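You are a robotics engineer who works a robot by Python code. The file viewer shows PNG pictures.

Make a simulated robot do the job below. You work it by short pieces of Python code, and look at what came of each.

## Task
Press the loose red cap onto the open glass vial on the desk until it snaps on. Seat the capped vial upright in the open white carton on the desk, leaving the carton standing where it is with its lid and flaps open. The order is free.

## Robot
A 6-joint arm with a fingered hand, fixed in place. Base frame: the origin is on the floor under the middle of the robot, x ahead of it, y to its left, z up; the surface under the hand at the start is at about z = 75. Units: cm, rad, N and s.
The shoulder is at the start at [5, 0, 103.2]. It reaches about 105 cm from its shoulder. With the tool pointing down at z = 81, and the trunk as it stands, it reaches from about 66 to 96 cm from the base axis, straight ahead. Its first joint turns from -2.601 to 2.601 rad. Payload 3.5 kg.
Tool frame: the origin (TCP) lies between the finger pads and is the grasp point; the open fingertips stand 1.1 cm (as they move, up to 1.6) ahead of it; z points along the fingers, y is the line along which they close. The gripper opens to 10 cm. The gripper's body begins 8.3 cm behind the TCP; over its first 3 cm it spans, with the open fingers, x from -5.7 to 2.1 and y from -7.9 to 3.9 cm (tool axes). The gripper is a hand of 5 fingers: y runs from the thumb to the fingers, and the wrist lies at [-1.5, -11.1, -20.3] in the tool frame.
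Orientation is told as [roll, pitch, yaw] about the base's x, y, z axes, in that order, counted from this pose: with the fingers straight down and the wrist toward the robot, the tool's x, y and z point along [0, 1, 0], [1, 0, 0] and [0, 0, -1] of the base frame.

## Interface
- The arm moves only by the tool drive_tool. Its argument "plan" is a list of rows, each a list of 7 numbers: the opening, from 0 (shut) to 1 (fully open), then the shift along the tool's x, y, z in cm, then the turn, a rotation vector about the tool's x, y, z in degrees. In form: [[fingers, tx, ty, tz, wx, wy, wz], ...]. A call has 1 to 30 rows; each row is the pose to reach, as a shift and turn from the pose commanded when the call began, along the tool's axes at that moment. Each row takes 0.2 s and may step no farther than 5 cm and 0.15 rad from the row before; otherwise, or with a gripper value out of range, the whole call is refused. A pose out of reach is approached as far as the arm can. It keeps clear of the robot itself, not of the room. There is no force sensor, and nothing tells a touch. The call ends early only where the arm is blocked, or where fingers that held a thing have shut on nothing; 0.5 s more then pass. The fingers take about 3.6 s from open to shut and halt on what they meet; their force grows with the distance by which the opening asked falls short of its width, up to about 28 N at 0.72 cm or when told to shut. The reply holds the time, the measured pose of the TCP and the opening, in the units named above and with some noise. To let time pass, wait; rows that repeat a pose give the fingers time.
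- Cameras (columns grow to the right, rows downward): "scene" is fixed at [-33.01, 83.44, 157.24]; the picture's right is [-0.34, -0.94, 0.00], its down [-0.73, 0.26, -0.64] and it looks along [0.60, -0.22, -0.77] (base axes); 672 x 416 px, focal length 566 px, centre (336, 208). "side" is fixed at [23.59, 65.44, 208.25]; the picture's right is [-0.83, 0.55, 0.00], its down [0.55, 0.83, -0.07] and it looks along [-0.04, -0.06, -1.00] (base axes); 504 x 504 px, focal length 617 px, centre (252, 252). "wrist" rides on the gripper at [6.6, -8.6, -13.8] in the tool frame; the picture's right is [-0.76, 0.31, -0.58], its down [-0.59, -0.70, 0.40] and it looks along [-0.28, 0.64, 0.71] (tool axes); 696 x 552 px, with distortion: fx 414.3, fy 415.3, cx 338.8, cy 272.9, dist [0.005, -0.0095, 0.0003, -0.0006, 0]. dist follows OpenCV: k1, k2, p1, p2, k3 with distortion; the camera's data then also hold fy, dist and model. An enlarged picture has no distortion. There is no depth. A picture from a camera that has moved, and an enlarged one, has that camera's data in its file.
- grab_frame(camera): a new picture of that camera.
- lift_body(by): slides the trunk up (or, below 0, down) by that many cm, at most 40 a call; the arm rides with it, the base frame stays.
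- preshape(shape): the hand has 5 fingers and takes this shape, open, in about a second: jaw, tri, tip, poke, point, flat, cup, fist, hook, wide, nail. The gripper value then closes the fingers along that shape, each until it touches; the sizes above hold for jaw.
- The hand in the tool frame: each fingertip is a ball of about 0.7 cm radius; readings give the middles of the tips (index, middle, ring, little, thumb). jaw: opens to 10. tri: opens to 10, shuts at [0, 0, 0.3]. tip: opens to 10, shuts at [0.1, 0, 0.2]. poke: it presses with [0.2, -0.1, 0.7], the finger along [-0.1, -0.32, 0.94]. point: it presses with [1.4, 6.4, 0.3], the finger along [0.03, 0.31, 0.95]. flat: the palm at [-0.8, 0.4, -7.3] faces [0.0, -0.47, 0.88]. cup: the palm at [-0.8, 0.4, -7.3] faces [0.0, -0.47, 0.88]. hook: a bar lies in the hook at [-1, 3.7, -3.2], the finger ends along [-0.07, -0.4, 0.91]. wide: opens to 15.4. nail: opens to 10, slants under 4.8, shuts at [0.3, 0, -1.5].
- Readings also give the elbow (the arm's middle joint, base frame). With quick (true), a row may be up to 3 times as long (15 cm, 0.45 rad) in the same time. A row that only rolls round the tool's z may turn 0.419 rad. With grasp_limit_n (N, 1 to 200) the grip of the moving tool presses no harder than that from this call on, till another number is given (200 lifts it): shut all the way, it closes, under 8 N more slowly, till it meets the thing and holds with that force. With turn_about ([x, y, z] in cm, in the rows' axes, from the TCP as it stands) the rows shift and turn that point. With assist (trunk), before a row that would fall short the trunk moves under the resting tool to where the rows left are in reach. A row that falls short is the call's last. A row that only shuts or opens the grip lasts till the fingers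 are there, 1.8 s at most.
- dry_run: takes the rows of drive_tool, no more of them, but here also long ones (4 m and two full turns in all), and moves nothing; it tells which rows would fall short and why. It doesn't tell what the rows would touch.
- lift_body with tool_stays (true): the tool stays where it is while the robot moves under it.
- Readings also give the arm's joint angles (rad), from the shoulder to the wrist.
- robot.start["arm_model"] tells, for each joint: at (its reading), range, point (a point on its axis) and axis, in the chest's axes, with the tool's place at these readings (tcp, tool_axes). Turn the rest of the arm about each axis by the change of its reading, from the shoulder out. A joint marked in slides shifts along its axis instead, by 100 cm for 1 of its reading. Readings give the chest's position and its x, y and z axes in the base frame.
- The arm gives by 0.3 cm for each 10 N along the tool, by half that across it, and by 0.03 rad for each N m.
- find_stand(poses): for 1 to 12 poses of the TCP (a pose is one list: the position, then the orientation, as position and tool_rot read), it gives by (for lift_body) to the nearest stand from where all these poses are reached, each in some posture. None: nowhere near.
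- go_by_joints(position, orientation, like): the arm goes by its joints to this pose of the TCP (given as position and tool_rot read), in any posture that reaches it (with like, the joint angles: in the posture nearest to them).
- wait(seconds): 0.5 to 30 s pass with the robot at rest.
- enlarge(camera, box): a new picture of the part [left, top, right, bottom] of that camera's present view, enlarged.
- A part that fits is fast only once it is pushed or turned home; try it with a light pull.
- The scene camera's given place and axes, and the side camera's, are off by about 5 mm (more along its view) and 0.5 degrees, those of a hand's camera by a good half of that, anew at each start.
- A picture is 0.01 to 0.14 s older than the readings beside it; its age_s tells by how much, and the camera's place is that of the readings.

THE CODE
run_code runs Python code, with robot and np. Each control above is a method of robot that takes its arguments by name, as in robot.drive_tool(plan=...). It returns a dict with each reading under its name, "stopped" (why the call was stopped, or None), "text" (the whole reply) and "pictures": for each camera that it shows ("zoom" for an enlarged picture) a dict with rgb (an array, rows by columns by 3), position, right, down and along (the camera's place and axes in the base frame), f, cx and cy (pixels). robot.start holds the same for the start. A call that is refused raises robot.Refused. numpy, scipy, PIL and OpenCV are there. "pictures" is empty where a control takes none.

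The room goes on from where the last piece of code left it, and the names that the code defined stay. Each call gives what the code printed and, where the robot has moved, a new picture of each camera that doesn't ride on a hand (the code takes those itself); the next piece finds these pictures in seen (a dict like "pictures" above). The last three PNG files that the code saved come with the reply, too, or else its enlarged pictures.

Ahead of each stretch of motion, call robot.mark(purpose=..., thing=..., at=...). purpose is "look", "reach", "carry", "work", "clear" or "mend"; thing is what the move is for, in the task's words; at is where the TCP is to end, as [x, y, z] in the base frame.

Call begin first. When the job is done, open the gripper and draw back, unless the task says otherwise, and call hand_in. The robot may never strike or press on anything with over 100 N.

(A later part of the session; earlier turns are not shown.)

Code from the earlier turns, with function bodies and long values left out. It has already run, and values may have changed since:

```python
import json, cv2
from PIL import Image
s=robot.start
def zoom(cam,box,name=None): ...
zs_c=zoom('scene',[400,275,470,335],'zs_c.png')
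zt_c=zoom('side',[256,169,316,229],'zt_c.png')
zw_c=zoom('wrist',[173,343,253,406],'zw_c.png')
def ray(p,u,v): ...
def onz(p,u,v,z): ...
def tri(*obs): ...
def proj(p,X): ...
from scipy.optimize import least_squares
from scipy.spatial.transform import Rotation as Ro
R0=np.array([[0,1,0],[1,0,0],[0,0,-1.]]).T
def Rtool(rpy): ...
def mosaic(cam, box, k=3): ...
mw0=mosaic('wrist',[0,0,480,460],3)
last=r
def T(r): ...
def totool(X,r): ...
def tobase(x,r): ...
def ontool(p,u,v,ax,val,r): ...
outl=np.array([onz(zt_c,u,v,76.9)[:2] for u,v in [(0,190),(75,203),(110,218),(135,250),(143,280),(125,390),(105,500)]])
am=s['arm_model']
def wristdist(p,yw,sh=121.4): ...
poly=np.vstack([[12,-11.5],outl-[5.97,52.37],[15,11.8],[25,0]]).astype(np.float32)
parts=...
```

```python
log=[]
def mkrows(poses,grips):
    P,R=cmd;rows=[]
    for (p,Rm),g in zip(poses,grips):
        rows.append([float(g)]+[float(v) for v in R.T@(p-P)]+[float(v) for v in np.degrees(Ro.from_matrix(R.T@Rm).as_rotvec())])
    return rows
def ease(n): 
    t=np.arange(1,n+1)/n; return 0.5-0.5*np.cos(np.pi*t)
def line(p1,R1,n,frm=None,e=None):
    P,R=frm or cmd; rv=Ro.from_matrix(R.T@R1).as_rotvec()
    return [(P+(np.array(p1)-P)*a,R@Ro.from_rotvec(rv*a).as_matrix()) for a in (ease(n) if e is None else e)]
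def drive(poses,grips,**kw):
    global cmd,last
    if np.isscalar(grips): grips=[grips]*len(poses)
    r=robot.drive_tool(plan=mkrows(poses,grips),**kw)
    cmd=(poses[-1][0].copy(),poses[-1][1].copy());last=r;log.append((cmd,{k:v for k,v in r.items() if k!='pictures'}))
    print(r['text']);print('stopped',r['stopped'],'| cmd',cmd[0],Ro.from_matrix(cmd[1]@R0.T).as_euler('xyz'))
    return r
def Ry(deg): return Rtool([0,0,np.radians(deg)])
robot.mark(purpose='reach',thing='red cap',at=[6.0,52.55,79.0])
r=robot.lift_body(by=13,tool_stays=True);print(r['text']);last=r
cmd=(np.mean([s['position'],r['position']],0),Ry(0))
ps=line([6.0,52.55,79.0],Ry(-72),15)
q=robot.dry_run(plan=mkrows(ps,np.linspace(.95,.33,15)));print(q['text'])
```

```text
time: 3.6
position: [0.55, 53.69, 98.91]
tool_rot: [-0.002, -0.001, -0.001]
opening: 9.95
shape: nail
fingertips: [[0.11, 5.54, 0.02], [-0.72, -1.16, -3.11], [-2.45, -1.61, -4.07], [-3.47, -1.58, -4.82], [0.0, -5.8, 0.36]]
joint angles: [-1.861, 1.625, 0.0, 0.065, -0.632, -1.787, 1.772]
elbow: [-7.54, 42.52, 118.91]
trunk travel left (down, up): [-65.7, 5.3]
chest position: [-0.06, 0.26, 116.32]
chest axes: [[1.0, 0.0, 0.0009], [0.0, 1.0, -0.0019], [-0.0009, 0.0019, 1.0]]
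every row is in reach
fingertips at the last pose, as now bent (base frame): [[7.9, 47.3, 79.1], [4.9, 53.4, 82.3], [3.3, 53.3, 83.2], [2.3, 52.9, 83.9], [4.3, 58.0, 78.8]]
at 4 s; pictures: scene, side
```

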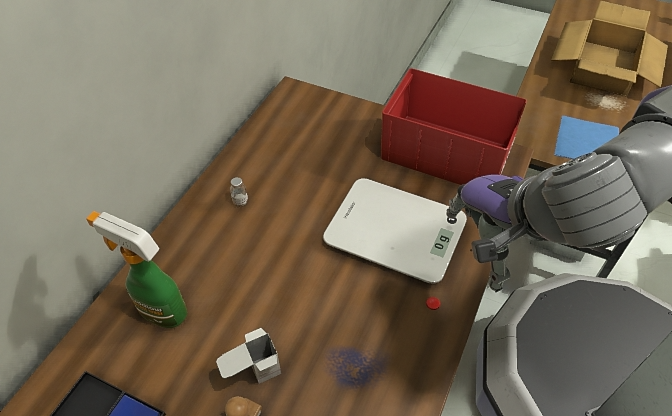

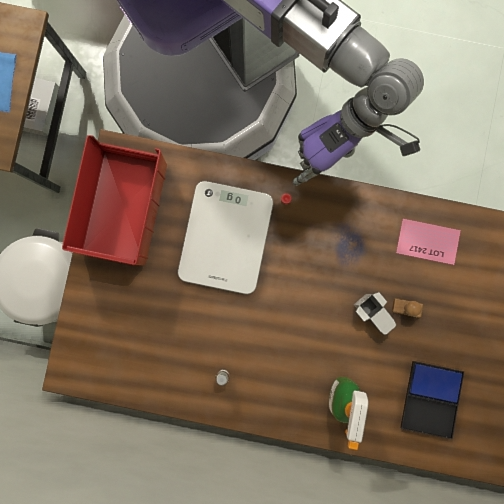

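```python
robot.mark(purpose='reach',thing='red cap',at=[6.0,52.55,78.5])
ps=line([6.0,52.55,78.5],Ry(-72),15)
r=drive(ps,list(np.linspace(.94,.33,12))+[.33]*3);rA=r
mwA=mosaic('wrist',[0,0,696,552],2);Image.fromarray(mwA['rgb']).save('mwA.png')
zsA=zoom('scene',[385,255,485,330],'zsA.png')
zwA=zoom('wrist',[250,270,430,430],'zwA.png')
```

```text
time: 7.4
position: [6.02, 52.42, 78.82]
tool_rot: [0.0, -0.005, -1.256]
opening: 3.32
shape: nail
fingertips: [[0.23, 2.43, -1.48], [-0.8, -1.09, -3.28], [-2.44, -1.72, -4.11], [-3.47, -1.45, -4.89], [0.2, -2.49, -1.49]]
joint angles: [-1.63, 1.3, 0.0, 0.169, -0.161, -1.93, 2.882]
elbow: [1.56, 52.89, 101.64]
joints allow a turn about the tool's z of: [0.0, -0.698]
trunk travel left (down, up): [-65.7, 5.3]
chest position: [-0.03, 0.28, 116.3]
chest axes: [[1.0, 0.0, 0.0007], [0.0, 1.0, -0.0021], [-0.0007, 0.0021, 1.0]]
stopped None | cmd [ 6.   52.55 78.5 ] [ 0.     0.    -1.257]
at 7 s; pictures: scene, side, mwA.png, zsA.png, zwA.png
```

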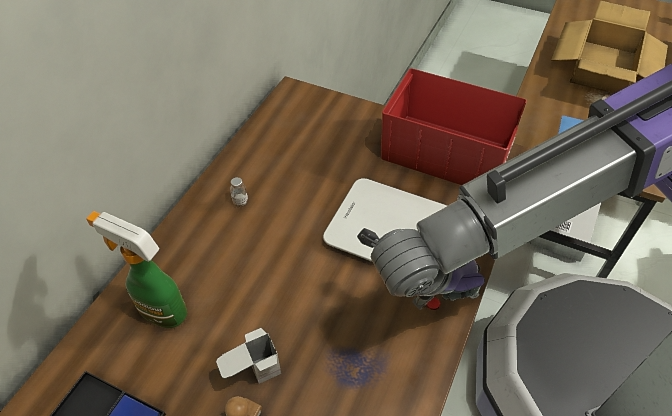

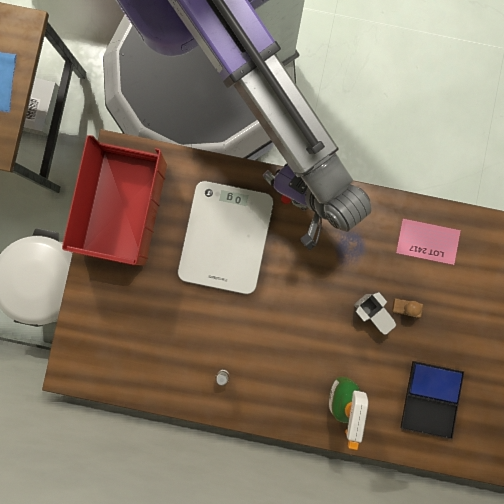

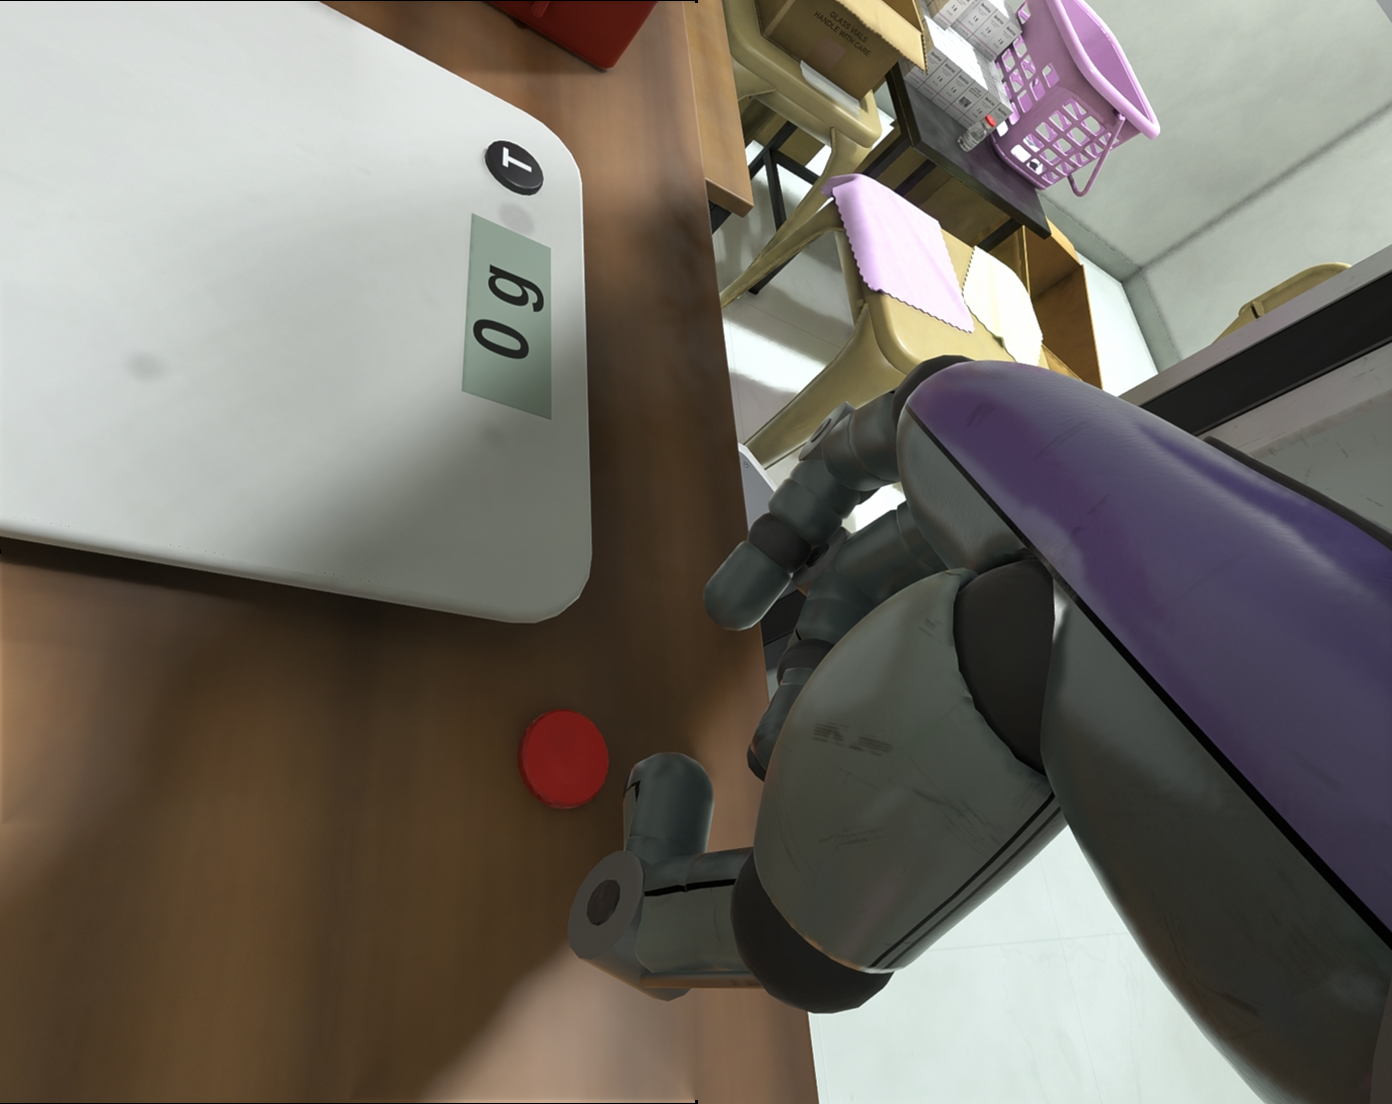

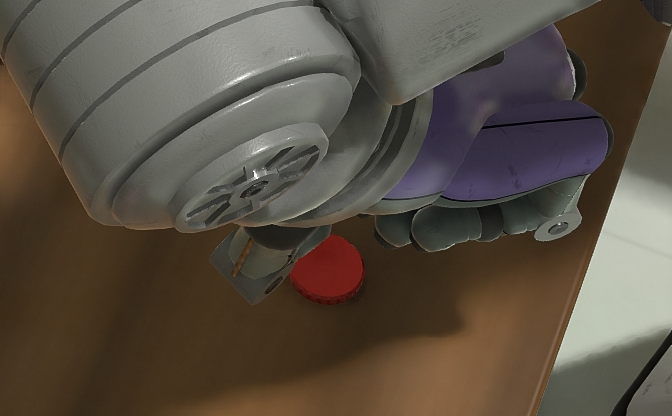

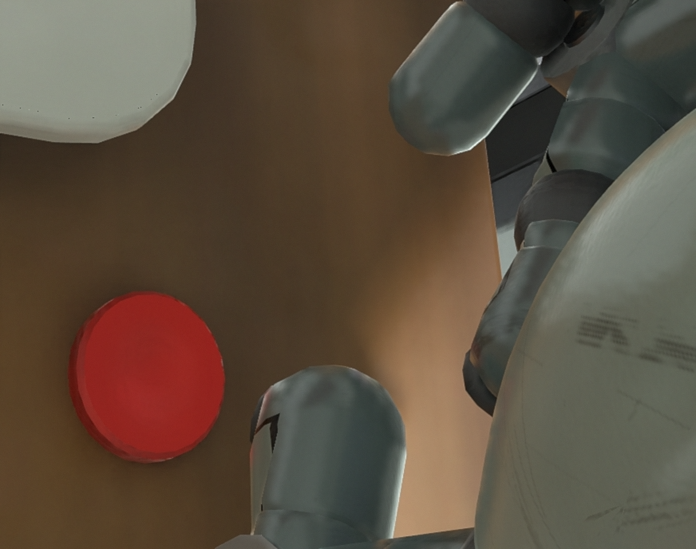

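```python
def subpix(p,u,v,w=6):
    g=cv2.cvtColor(p['rgb'],cv2.COLOR_RGB2GRAY).astype(np.float32)
    c=cv2.cornerSubPix(g,np.array([[[u,v]]],np.float32),(w,w),(-1,-1),(3,50,.001))[0,0]
    return float(c[0]+.5),float(c[1]+.5)
def redmask(p,thr=0.60):
    a=cv2.GaussianBlur(p['rgb'].astype(np.float32),(0,0),1.0)
    return ((a[...,0]-a[...,1])/(a[...,0]+1)>thr-0.08)&((a[...,1]-a[...,2])/(a[...,0]+1)<0.13)|((a[...,0]-a[...,1])/(a[...,0]+1)>thr)
def redcontour(p,seed=None,thr=.6):
    m=redmask(p,thr).astype(np.uint8)
    cs,_=cv2.findContours(m,cv2.RETR_EXTERNAL,cv2.CHAIN_APPROX_NONE)
    if seed is not None: cs=[c for c in cs if cv2.pointPolygonTest(c,seed,True)>-10]
    return max(cs,key=cv2.contourArea)[:,0,:]+.5
ang=np.linspace(0,2*np.pi,72,endpoint=False)
def rings(C,prof,Rm=np.eye(3)):
    return [np.array(C)+(np.c_[r_*np.cos(ang),r_*np.sin(ang),np.full(len(ang),z_)])@Rm.T for r_,z_ in prof]
from scipy.spatial import ConvexHull
def sildist(p,pts3,cont):
    h=ConvexHull(proj(p,pts3));return (cont@h.equations[:,:2].T+h.equations[:,2]).max(1)
def overlay(p,curves,name,cont=None,k=1,closed=True):
    im=cv2.resize(p['rgb'],None,fx=k,fy=k,interpolation=cv2.INTER_CUBIC).copy()
    for c in curves: cv2.polylines(im,[np.round((proj(p,c)*k-.5)*16).astype(np.int32)],closed,(0,255,0),1,cv2.LINE_AA,4)
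    if cont is not None:
        for u,v in cont[::3]: im[min(im.shape[0]-1,int(v*k)),min(im.shape[1]-1,int(u*k))]=(255,255,0)
    if name: Image.fromarray(im).save(name)
    return im
zwAc=zoom('wrist',[240,346,324,413])
def capprof(rad,h,c=.06): return [(rad-c,0),(rad,-c),(rad,-h)]
ims=[];capc={}
for nm,p in (('s',zs_c),('t',zt_c),('w0',zw_c),('wA',zwAc)):
    c=redcontour(p);capc[nm]=(p,c)
    f=lambda x:sildist(p,np.vstack(rings([x[0],x[1],75.45],capprof(x[2],x[3]))),c)+.5
    o=least_squares(f,[6,52.5,1.1,.4],loss='soft_l1');print(nm,o.x,np.std(o.fun))
    im=overlay(p,rings([o.x[0],o.x[1],75.45],capprof(*o.x[2:])),None,c)
    cc=c.mean(0).astype(int);hh=int(np.ptp(c[:,0])*.62);ims.append(cv2.resize(im[cc[1]-hh:cc[1]+hh,cc[0]-hh:cc[0]+hh],(450,450)))
Image.fromarray(np.vstack([np.hstack(ims[:2]),np.hstack(ims[2:])])).save('o.png')
zi=zoom('wrist',[335,262,415,326],'zi.png');zth=zoom('wrist',[295,365,375,429],'zth.png')
print(zi['f'],proj(zi,tobase(rA['fingertips'][0],rA)),proj(zth,tobase(rA['fingertips'][4],rA)))
print(totool(zi['position'],rA),totool(mw0['position'],s),[T(rA)[1].T@zi[k] for k in('right','down','along')],[T(s)[1].T@mw0[k] for k in('right','down','along')])
```

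```text
s [ 5.889 52.334  1.133  0.278] 0.3334920732829837
t [ 6.015 52.433  1.122  0.239] 0.30465949349154803
w0 [ 6.115 52.813  1.125  0.295] 0.5346959334674062
wA [ 6.002 53.165  1.112  0.336] 1.4025189233458772
3561.7 [284.279 228.601] [319.301 231.983]
[  6.554  -8.756 -13.624] [  6.544  -8.85  -13.824] [array([-0.759,  0.305, -0.575]), array([-0.586, -0.705,  0.399]), array([-0.284,  0.64 ,  0.714])] [array([-0.757,  0.308, -0.576]), array([-0.59 , -0.701,  0.401]), array([-0.281,  0.643,  0.713])]
at 7 s; pictures: o.png, zi.png, zth.png
```

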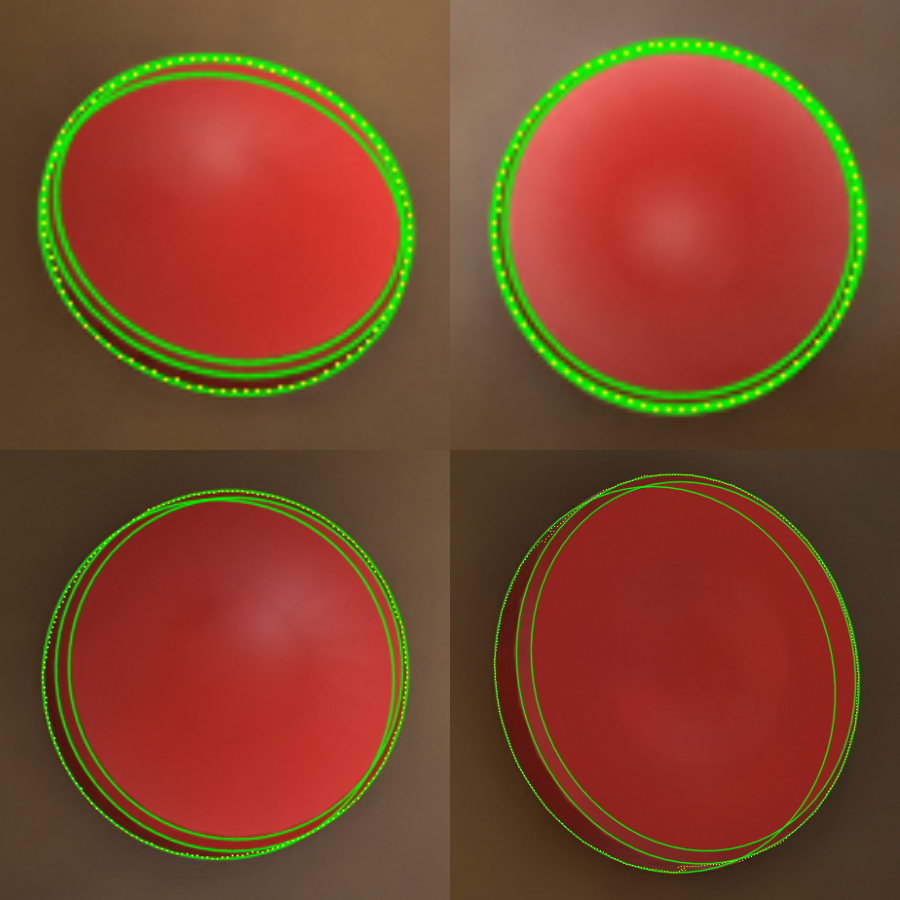

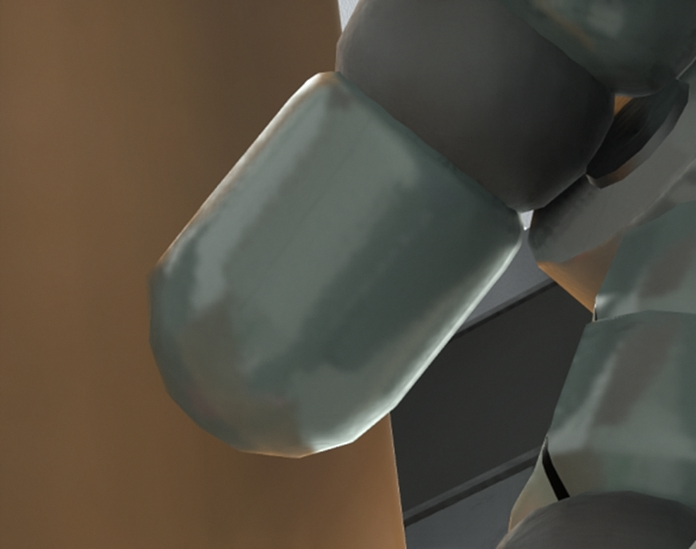

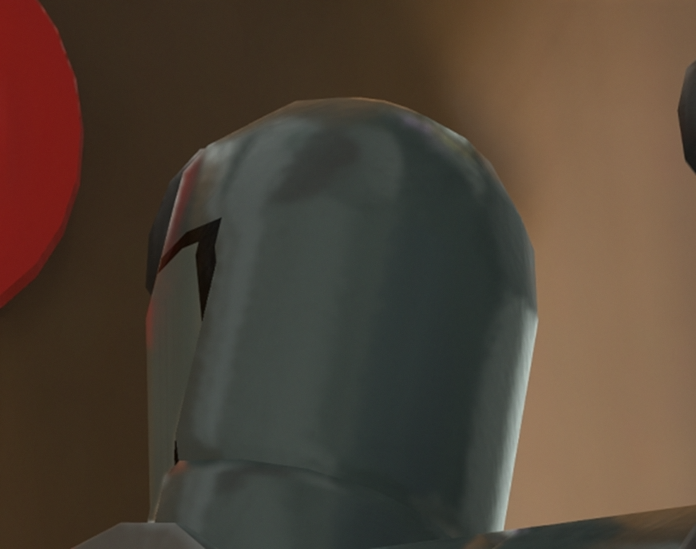

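```python
CT=np.array([6.554,-8.756,-13.70]);CR=np.array([[-0.758,0.3065,-0.5755],[-0.588,-0.703,0.400],[-0.2825,0.6415,0.7135]])
u_,_,v_=np.linalg.svd(CR);CR=u_@v_
CT0=CT.copy();CT=np.array([6.554,-8.756,-13.624])-0.12*CR[0]-0.335*CR[1]
def intool(p):
    q=dict(p);q.update(position=CT,right=CR[0],down=CR[1],along=CR[2]);return q
FL=np.diag([1,-1,-1.])
def fitcap_tool(p,c=None,x0=(0,0,1),rad=1.12,h=.33,name=None):
    q=intool(p);c=redcontour(p) if c is None else c
    f=lambda x:sildist(q,np.vstack(rings(x,capprof(rad,h),FL)),c)+.5
    o=least_squares(f,x0,loss='soft_l1');o=least_squares(f,o.x,loss='cauchy')
    if name: overlay(q,rings(o.x,capprof(rad,h),FL),name,c)
    return o.x,np.median(abs(o.fun))
cA,e=fitcap_tool(zwAc);print('cap in tool',cA,e)
o_,d_=ray(intool(mwA),603,902);print('thumb IP',o_+d_*(1.0-o_[0])/d_[0])
sh=np.array([cA[0]-.22,cA[1]+.03,3.6]);tgt=cmd[0]+cmd[1]@sh
robot.mark(purpose='reach',thing='red cap',at=[float(v) for v in tgt])
rB=drive(line(tgt,cmd[1],5),.33)
zwB=zoom('wrist',[290,285,410,405],'zwB.png')
cB,e=fitcap_tool(zwB,name='o.png');print(cB,e,cA-cB,sh,zwB['position']-zwAc['position'])
mwB=mosaic('wrist',[100,0,450,500],2);Image.fromarray(mwB['rgb']).save('mwB.png')
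```

```text
cap in tool [ 0.481 -0.45   3.409] 0.5675253528105486
thumb IP [ 1.    -4.656 -1.961]
time: 8.9
position: [6.18, 52.9, 75.15]
tool_rot: [0.0, -0.006, -1.261]
opening: 3.32
shape: nail
fingertips: [[0.23, 2.43, -1.48], [-0.8, -1.09, -3.28], [-2.44, -1.72, -4.11], [-3.47, -1.45, -4.89], [0.2, -2.49, -1.49]]
joint angles: [-1.628, 1.25, 0.0, 0.185, -0.159, -1.88, 2.889]
elbow: [1.88, 53.51, 98.52]
joints allow a turn about the tool's z of: [0.0, -0.873]
trunk travel left (down, up): [-65.7, 5.3]
chest position: [-0.03, 0.28, 116.3]
chest axes: [[1.0, 0.0, 0.0007], [0.0, 1.0, -0.0021], [-0.0007, 0.0021, 1.0]]
stopped None | cmd [ 6.118 53.03  74.9  ] [ 0.     0.    -1.257]
[ 0.195 -0.058 -0.18 ] 0.5569263954250232 [ 0.286 -0.393  3.588] [ 0.261 -0.42   3.6  ] [ 0.22  0.45 -3.6 ]
at 9 s; pictures: scene, side, zwB.png, o.png, mwB.png
```

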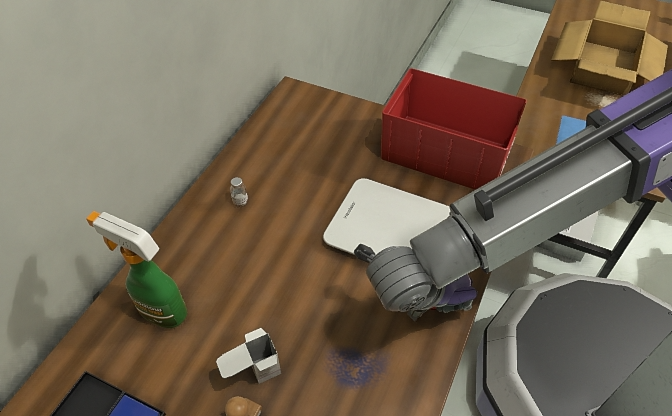

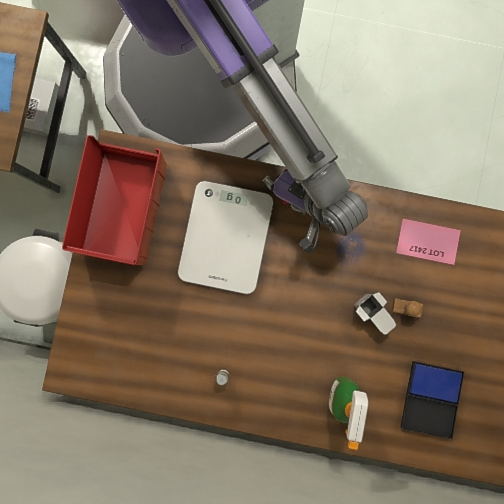

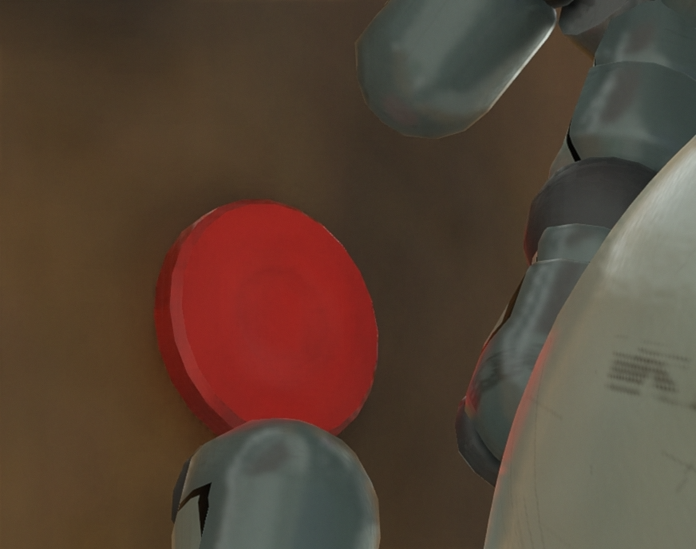

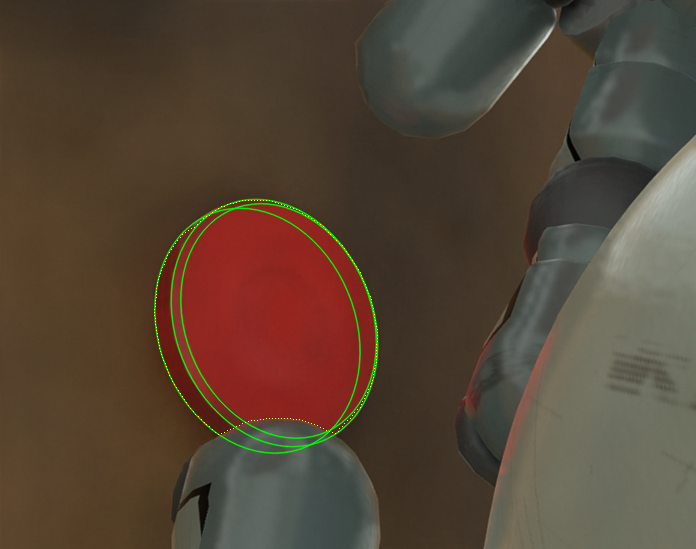

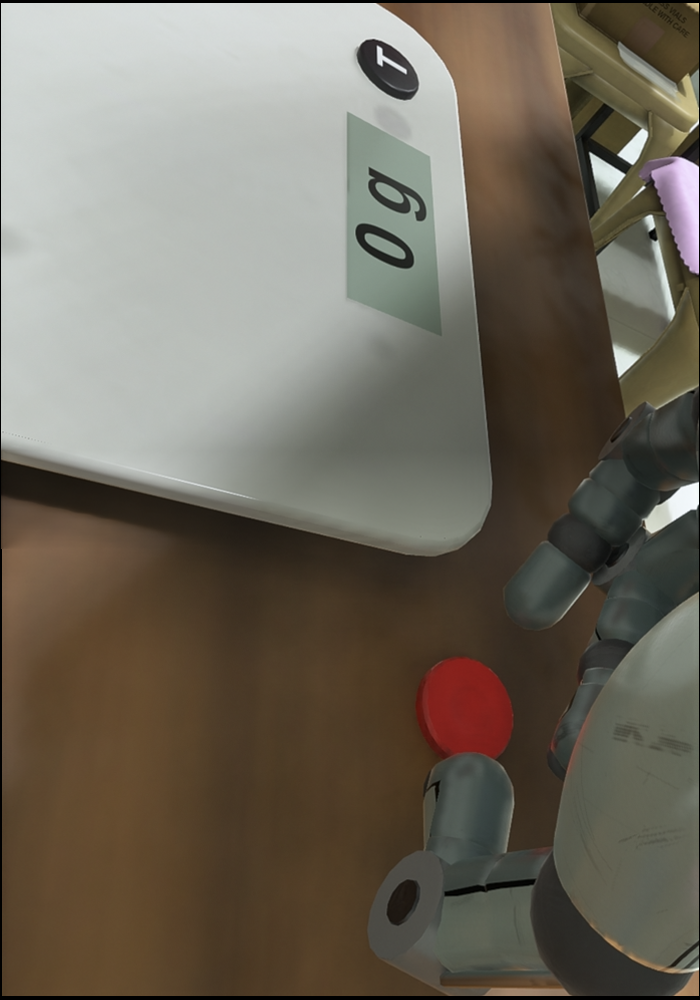

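```python
sh=np.array([-.03,-.03,0.82]);tgt=cmd[0]+cmd[1]@sh
robot.mark(purpose='reach',thing='red cap',at=[float(v) for v in tgt])
rC=drive(line(tgt,cmd[1],3),.33)
zwC=zoom('wrist',[290,285,410,405],'zwC.png')
cC,e=fitcap_tool(zwC,name='o.png');print(cC,e,cB-cC,sh,zwC['position']-zwB['position'])
zsC=zoom('scene',[395,275,475,335],'zsC.png')
```

```text
time: 9.9
position: [6.29, 52.9, 74.41]
tool_rot: [0.0, -0.008, -1.26]
opening: 3.34
shape: nail
fingertips: [[0.2, 2.29, -1.4], [-0.8, -1.09, -3.28], [-2.44, -1.72, -4.11], [-3.47, -1.45, -4.89], [0.2, -2.49, -1.49]]
joint angles: [-1.628, 1.239, 0.0, 0.187, -0.161, -1.873, 2.89]
elbow: [1.83, 53.34, 98.22]
joints allow a turn about the tool's z of: [0.0, -0.873]
trunk travel left (down, up): [-65.7, 5.3]
chest position: [-0.03, 0.25, 116.31]
chest axes: [[1.0, 0.0, 0.0007], [0.0, 1.0, -0.0019], [-0.0007, 0.0019, 1.0]]
stopped None | cmd [ 6.081 53.05  74.08 ] [ 0.     0.    -1.257]
[ 0.207 -0.108 -0.799] 0.6566866149131556 [-0.011  0.051  0.62 ] [-0.03 -0.03  0.82] [ 0.15 -0.1  -0.79]
at 10 s; pictures: scene, side, zwC.png, o.png, zsC.png
```

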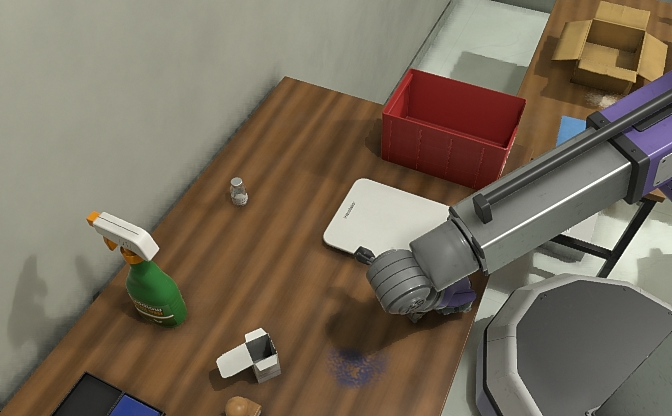

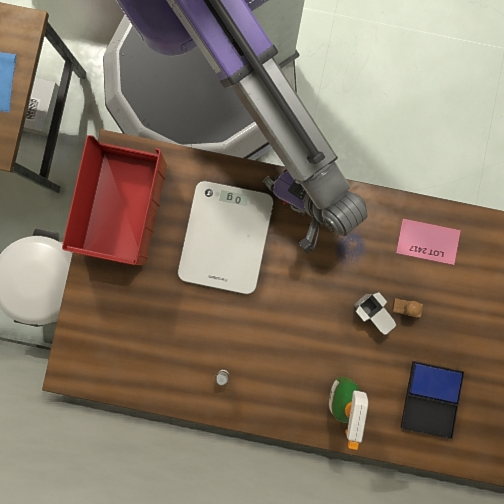

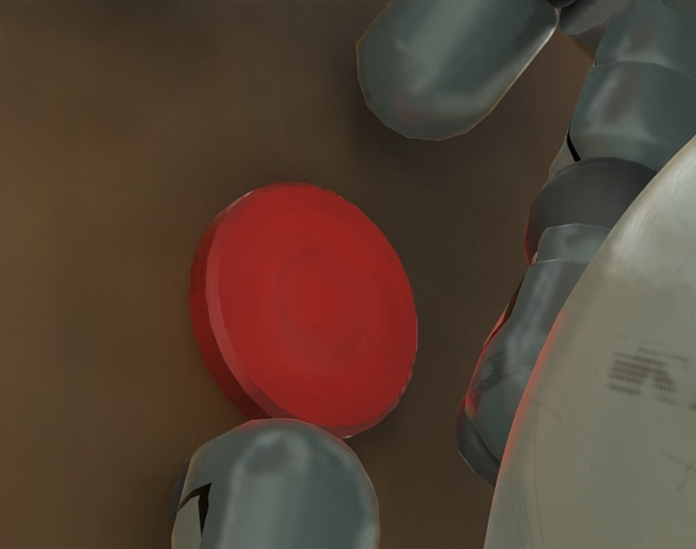

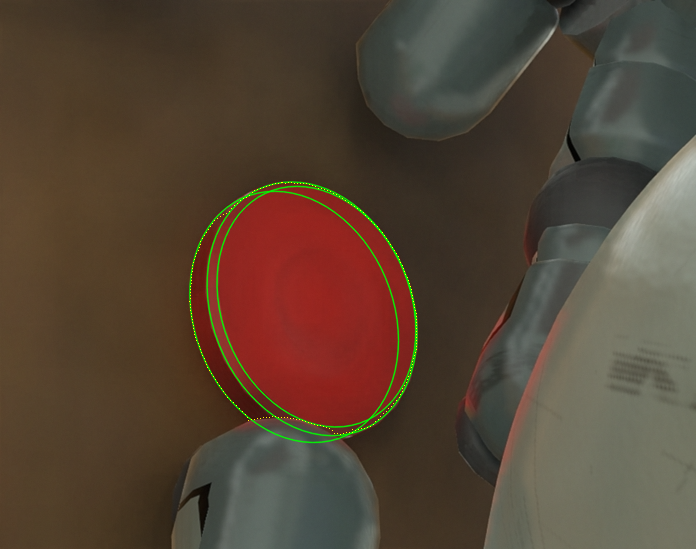

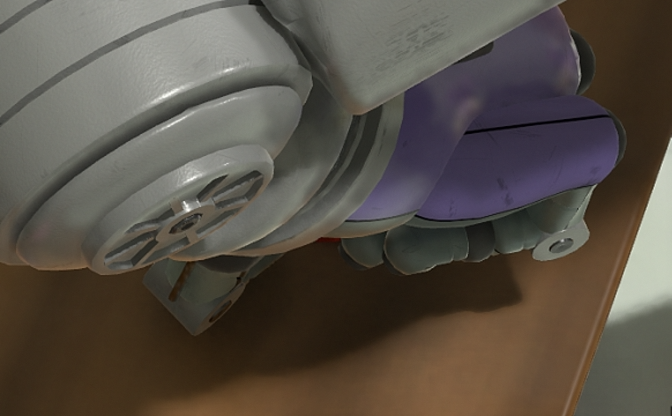

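```python
robot.mark(purpose='reach',thing='red cap',at=[float(v) for v in cmd[0]])
rD=drive([cmd],0.0,grasp_limit_n=5)
zwD=zoom('wrist',[290,285,410,405],'zwD.png')
cD,e=fitcap_tool(zwD,name='o.png');print(cD,e)
```

```text
time: 11.7
position: [6.17, 52.91, 74.4]
tool_rot: [0.0, -0.006, -1.259]
opening: 1.46
shape: nail
fingertips: [[0.36, 1.37, -1.52], [-0.78, -1.48, -3.84], [-2.37, -1.77, -4.65], [-3.17, -1.7, -5.6], [0.24, -1.58, -1.55]]
joint angles: [-1.628, 1.241, 0.0, 0.187, -0.159, -1.871, 2.89]
elbow: [1.83, 53.34, 98.22]
joints allow a turn about the tool's z of: [0.0, -0.873]
trunk travel left (down, up): [-65.7, 5.3]
chest position: [-0.04, 0.26, 116.31]
chest axes: [[1.0, 0.0, 0.0008], [0.0, 1.0, -0.002], [-0.0008, 0.002, 1.0]]
stopped None | cmd [ 6.081 53.05  74.08 ] [ 0.     0.    -1.257]
[ 0.268  0.183 -0.789] 1.172526782204102
at 12 s; pictures: scene, side, zwD.png, o.png
```

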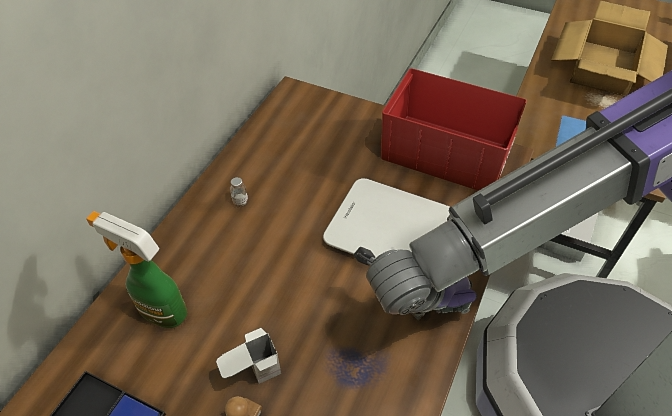

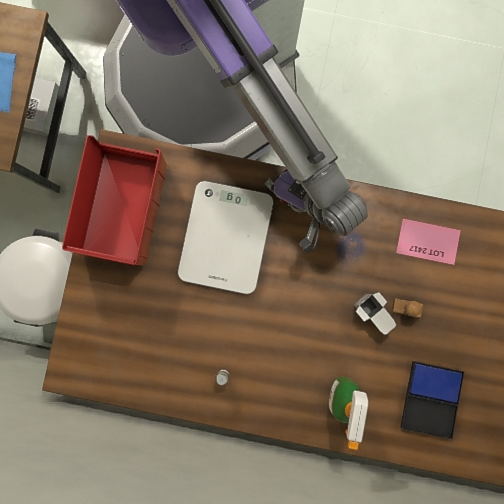

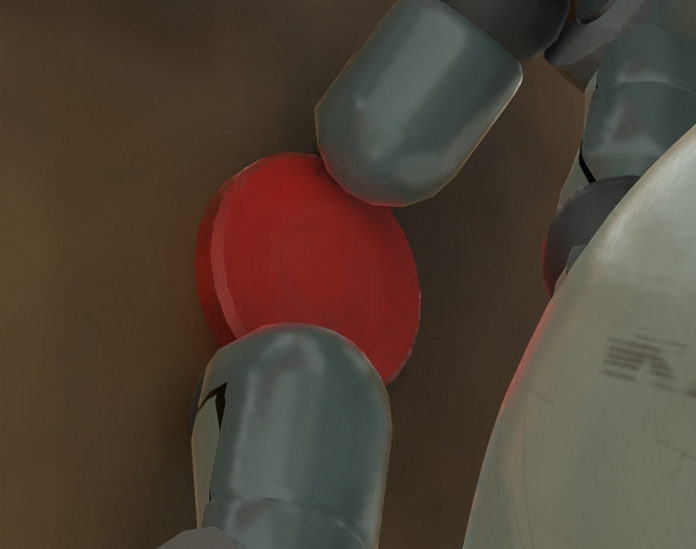

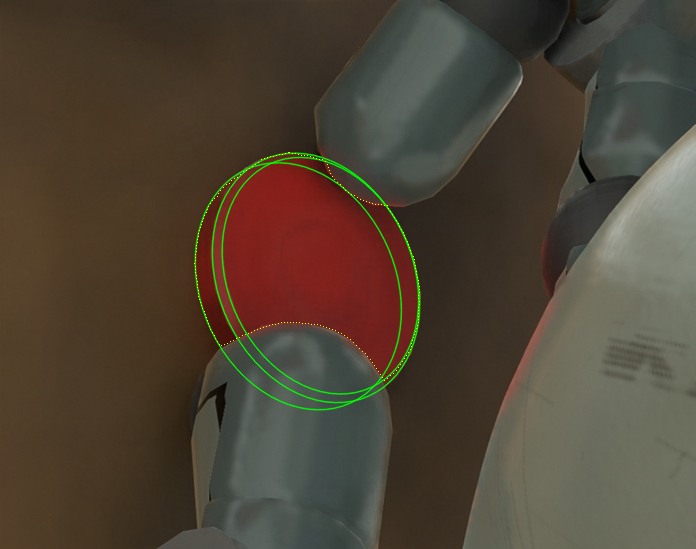

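```python
tgt=cmd[0]+[0,0,3.0]
robot.mark(purpose='carry',thing='red cap',at=[float(v) for v in tgt])
rE=drive(line(tgt,cmd[1],4,e=[.2,.47,.74,1]),0.0)
zwE=zoom('wrist',[290,285,410,405],'zwE.png')
try:
    cE,e=fitcap_tool(zwE,name='o.png');print(cE,e)
except Exception as ex: print(ex)
zsE=zoom('scene',[395,275,475,335],'zsE.png')
```

```text
time: 13.0
position: [6.29, 52.87, 77.15]
tool_rot: [0.0, -0.006, -1.259]
opening: 1.47
shape: nail
fingertips: [[0.41, 1.44, -1.38], [-0.82, -1.45, -4.3], [-2.36, -1.85, -5.06], [-3.19, -1.69, -5.76], [0.16, -1.6, -1.44]]
joint angles: [-1.627, 1.281, 0.0, 0.178, -0.162, -1.909, 2.882]
elbow: [1.96, 53.6, 100.71]
joints allow a turn about the tool's z of: [0.0, -0.873]
trunk travel left (down, up): [-65.7, 5.3]
chest position: [-0.03, 0.28, 116.3]
chest axes: [[1.0, 0.0, 0.0007], [0.0, 1.0, -0.0021], [-0.0007, 0.0021, 1.0]]
stopped None | cmd [ 6.081 53.05  77.08 ] [ 0.     0.    -1.257]
[ 0.486 -0.255 -1.336] 2.3926474027404936
at 13 s; pictures: scene, side, zwE.png, o.png, zsE.png
```

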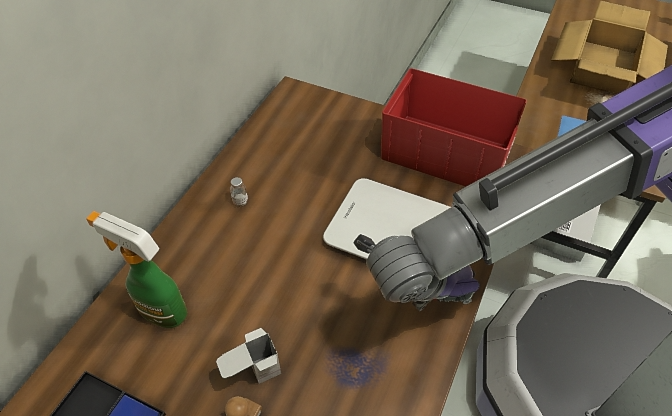

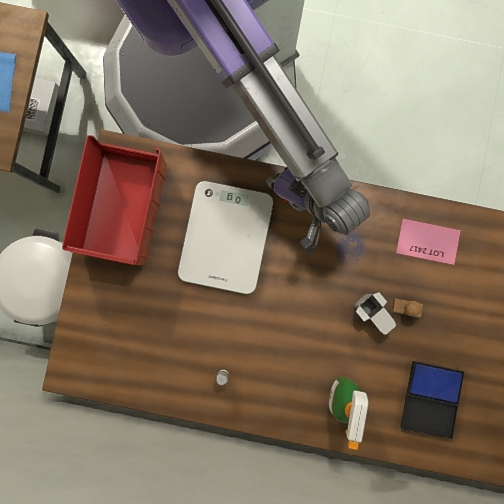

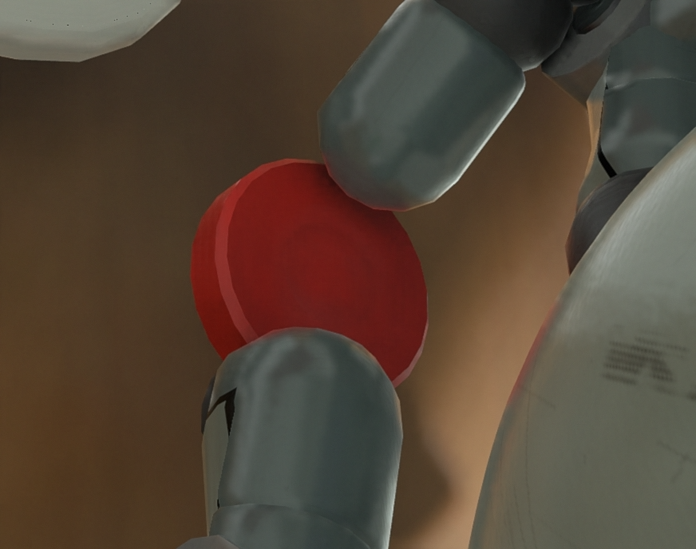

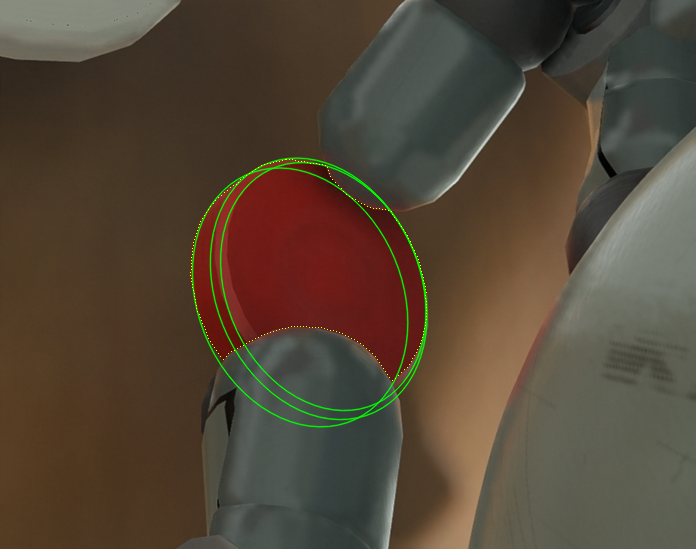

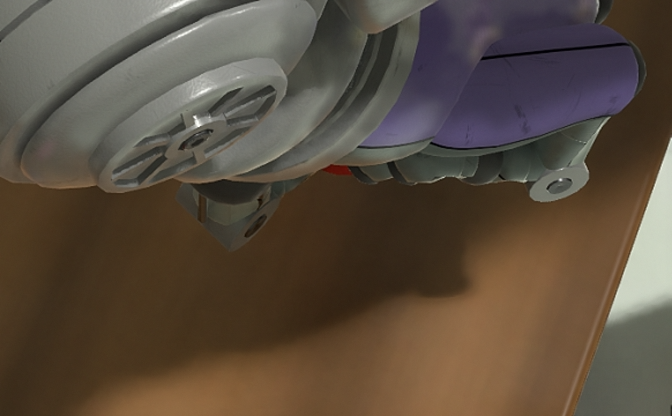

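```python
def avgzoom(cam,box,n=3):
    ps=[zoom(cam,box) for _ in range(n)];p=dict(ps[0]);p['rgb']=np.mean([q['rgb'] for q in ps],0).round().astype(np.uint8);return p
zwE2=avgzoom('wrist',[305,312,381,372])
def boost(im,g=.6): return (255*(im/255.)**g).astype(np.uint8)
Image.fromarray(cv2.resize(boost(zwE2['rgb']),None,fx=1.5,fy=1.5,interpolation=cv2.INTER_CUBIC)).save('a.png')
def hullpts(c,tol=2.0):
    h=ConvexHull(c);d=(c@h.equations[:,:2].T+h.equations[:,2]).max(1);return c[d>-tol]
c=hullpts(redcontour(zwE2),3);q=intool(zwE2)
for h in (.33,.4,.45,.5,.6):
    f=lambda x:sildist(q,np.vstack(rings(x[:3],capprof(1.12,h),Ro.from_rotvec([x[3],x[4],0]).as_matrix()@FL)),c)+.5
    o=least_squares(f,[.2,.1,-.8,0,0],loss='soft_l1');print(h,o.x[:3],np.degrees(o.x[3:]),o.cost)
Image.fromarray(np.hstack([cv2.resize(boost(p['rgb'][130:450,160:450]),None,fx=2,fy=2,interpolation=cv2.INTER_CUBIC) for p in (zwC,zwD,zwE)])).save('b.png')
ztE=zoom('side',[266,179,306,219],'c.png')
```

```text
0.33 [ 0.232  0.206 -0.701] [ 0.068 -7.547] 490.07853464178737
0.4 [ 0.189  0.273 -0.644] [ 1.503 -6.786] 394.35186969173645
0.45 [ 0.157  0.323 -0.603] [ 2.54 -6.19] 373.47501031202444
0.5 [ 0.125  0.372 -0.563] [ 3.581 -5.522] 415.56528441551137
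0.6 [ 0.053  0.476 -0.476] [ 5.417 -3.882] 736.2251504070543
at 13 s; pictures: a.png, b.png, c.png
```

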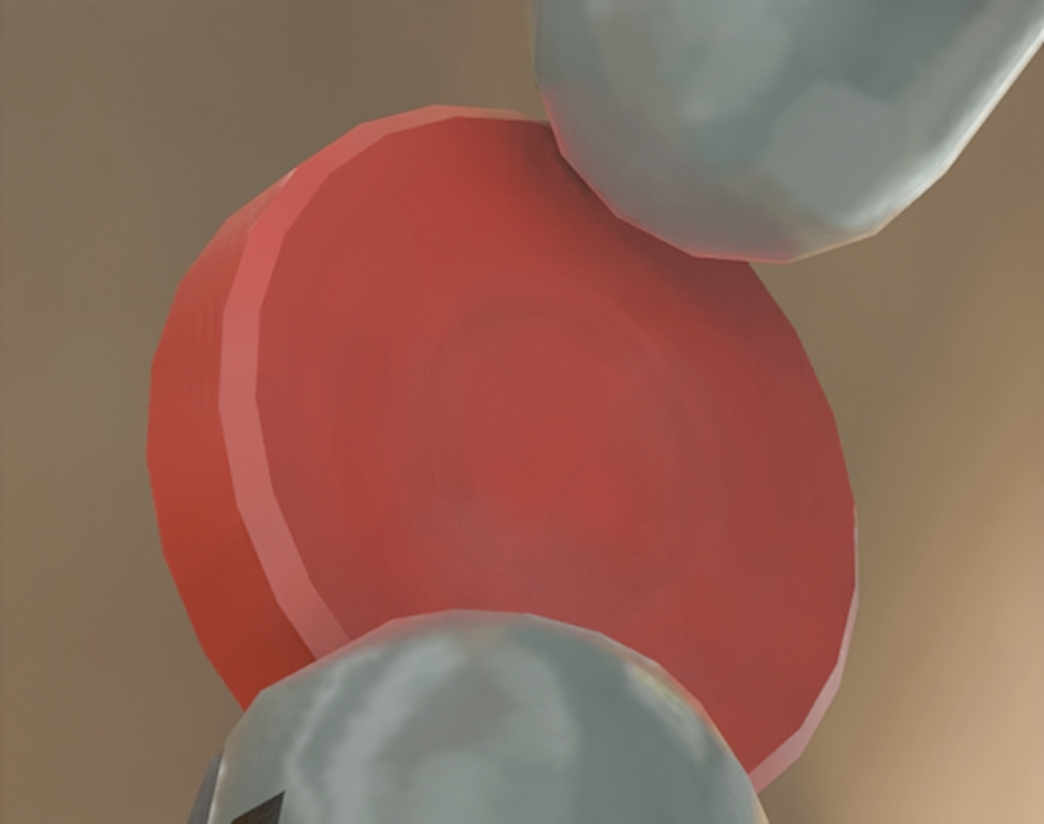

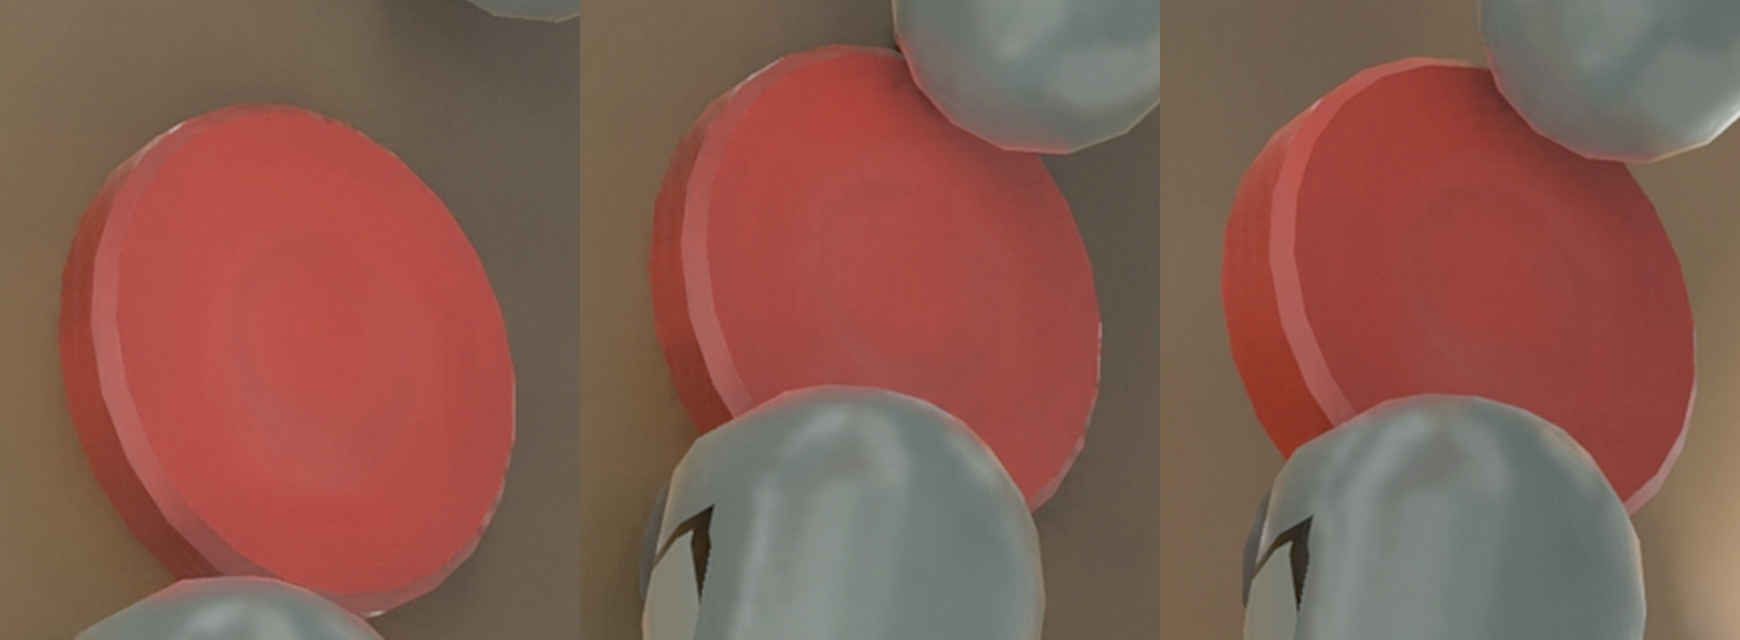

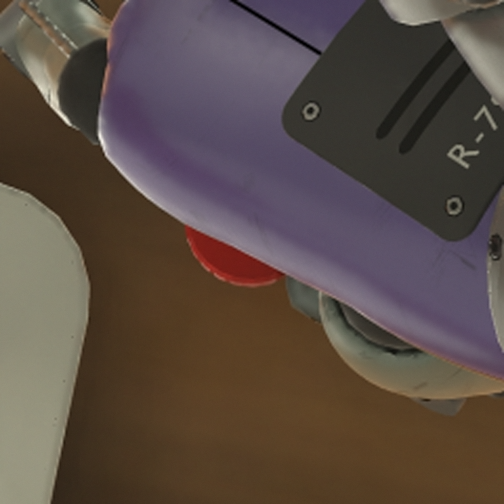

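```python
from scipy.ndimage import map_coordinates, gaussian_filter
def ngon(r_,z_,ph,N=20,sub=6):
    a=ph+2*np.pi*np.arange(N+1)/N;V=np.c_[r_*np.cos(a),r_*np.sin(a),np.full(N+1,z_)]
    t=(np.arange(sub)+.5)/sub
    P=(V[:-1,None]*(1-t)[None,:,None]+V[1:,None]*t[None,:,None]).reshape(-1,3)
    Tn=np.repeat(V[1:]-V[:-1],sub,0);return P,Tn/np.linalg.norm(Tn,axis=1)[:,None]
def edgesearch(img,uv,n,w):
    ts=np.arange(-w,w+.01,.25);S=uv[:,None]+n[:,None]*ts[None,:,None]-.5
    pr=np.stack([map_coordinates(img[...,k],[S[...,1],S[...,0]],order=3,mode='nearest') for k in range(3)],-1)
    g=np.linalg.norm(np.gradient(pr,axis=1),axis=2)*4
    i=(g*np.exp(-.5*(ts/w)**2)).argmax(1);return uv+n*ts[i][:,None],g[np.arange(len(i)),i]*((i>0)&(i<len(ts)-1))
def edgefit(q,x,free,prof,Rb=np.eye(3),N=20,ok=None,ws=(8,5,3,3),name=None,gmin=1.5,k=1.5,use=None,sub=6):
    # x: cx,cy,cz,tilt a,b,phase, shape...; prof(shape)->[(r,z)] from top outward/down
    x=np.array(x,float);img=gaussian_filter(boost(q['rgb']).astype(float),(1,1,0))
    def model(x):
        Rm=Ro.from_rotvec([x[3],x[4],0]).as_matrix()@Rb;pr=prof(x[6:]);Ps=[];Ts=[];Vs=[]
        cam=Rm.T@(q['position']-x[:3]);full=[(0,pr[0][1])]+pr+[(0,pr[-1][1])]
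        for i,(r_,z_) in enumerate(pr):
            P,Tn=ngon(r_,z_,x[5],N,sub);rad=np.c_[Tn[:,1],-Tn[:,0],0*Tn[:,0]];vis=np.zeros(len(P),bool)
            for a,b in((full[i],full[i+1]),(full[i+1],full[i+2])):
                dr,dz=b[0]-a[0],b[1]-a[1];nr=(-dz*rad+np.array([0,0,dr]))/np.hypot(dr,dz)
                d=cam-P;vis|=(nr*d).sum(1)/np.linalg.norm(d,axis=1)>.08
            if use is not None and i not in use: vis[:]=False
            Ps.append(P@Rm.T+x[:3]);Ts.append(Tn@Rm.T);Vs.append(vis)
        return np.vstack(Ps),np.vstack(Ts),np.concatenate(Vs)
    H,W=img.shape[:2]
    for w in ws:
        P,Tn,vis=model(x);uv=proj(q,P);t=proj(q,P+.01*Tn)-uv;t/=np.linalg.norm(t,axis=1)[:,None];n=np.c_[-t[:,1],t[:,0]]
        e,g=edgesearch(img,uv,n,w);m=vis&(g>gmin)&(uv>3).all(1)&(uv<[W-3,H-3]).all(1)
        if ok is not None: m&=ok[np.clip(uv[:,1].astype(int),0,H-1),np.clip(uv[:,0].astype(int),0,W-1)]
        def f(y):
            xx=x.copy();xx[free]=y;return ((proj(q,model(xx)[0])-e)*n).sum(1)[m]
        o=least_squares(f,x[free],loss='cauchy',f_scale=max(.6,w/5));x[free]=o.x
    if name:
        im=cv2.resize(boost(q['rgb']),None,fx=k,fy=k,interpolation=cv2.INTER_CUBIC);uv=proj(q,model(x)[0])
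        for a,mm,vv in zip(uv,m,vis):
            if vv: cv2.circle(im,tuple(int(v) for v in np.round((a*k-.5)*16)),16,(0,255,0) if mm else (0,0,255),-1,cv2.LINE_AA,4)
        Image.fromarray(im).save(name)
    sd=np.sqrt(np.diag(np.linalg.pinv(o.jac.T@o.jac)))*np.median(abs(o.fun))*1.5
    return x,round(float(np.median(abs(o.fun))),2),int(m.sum()),sd
cprof=lambda s_:[(s_[0],0),(s_[1],-s_[2]),(s_[3],-s_[4])]
def nearred(p,d=4):
    c=redcontour(p);m=np.zeros(p['rgb'].shape[:2],np.uint8);cv2.fillPoly(m,[c.astype(np.int32)],1)
    return cv2.dilate(m,np.ones((2*d+1,2*d+1),np.uint8))>0
def bestfit(q,x0,free,**kw):
    res=[]
    nm=kw.pop('name',None)
    for ph in np.arange(4)*np.pi/40:
        x=np.array(x0,float);x[5]=ph;res.append(edgefit(q,x,free,**kw))
    b=min(res,key=lambda a:a[1]);kw['ws']=(3,)
    return edgefit(q,b[0],free,name=nm,**kw)
for p,c0 in ((zwAc,cA),(zwB,cB),(zwC,cC),(zwD,cD)):
    print(bestfit(intool(p),[*c0,0,0,0,1.05,1.128,.07,1.128,.33],[0,1,2,3,4,5,6,8,10],prof=cprof,Rb=FL,ok=nearred(p),name='o.png')[:3])
fE=bestfit(intool(zwE2),[.19,.27,-.64,.02,-.1,0,1.05,1.128,.07,1.128,.43],[0,1,2,3,4,5,6,8,9,10],prof=cprof,Rb=FL,ok=nearred(zwE2,6),name='a.png');print(fE)
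```

```text
(array([ 0.509, -0.485,  3.304, -0.004, -0.007,  0.073,  1.059,  1.128,
        0.094,  1.128,  0.353]), 0.52, 267)
(array([ 0.256, -0.14 , -0.331,  0.004, -0.   , -0.002,  1.06 ,  1.128,
        0.091,  1.128,  0.345]), 0.28, 216)
(array([ 0.28 , -0.21 , -0.969,  0.005,  0.   , -0.004,  1.058,  1.128,
        0.087,  1.128,  0.342]), 0.26, 237)
(array([ 0.434, -0.063, -1.157,  0.02 ,  0.009,  0.079,  1.056,  1.128,
        0.081,  1.128,  0.323]), 0.31, 166)
(array([ 0.28 ,  0.126, -0.923,  0.058, -0.064,  0.038,  1.05 ,  1.128,
        0.101,  1.12 ,  0.489]), 0.51, 128, array([0.011, 0.017, 0.023, 0.003, 0.003, 0.007, 0.002, 0.004, 0.005,
       0.009]))
at 13 s; pictures: o.png, a.png
```

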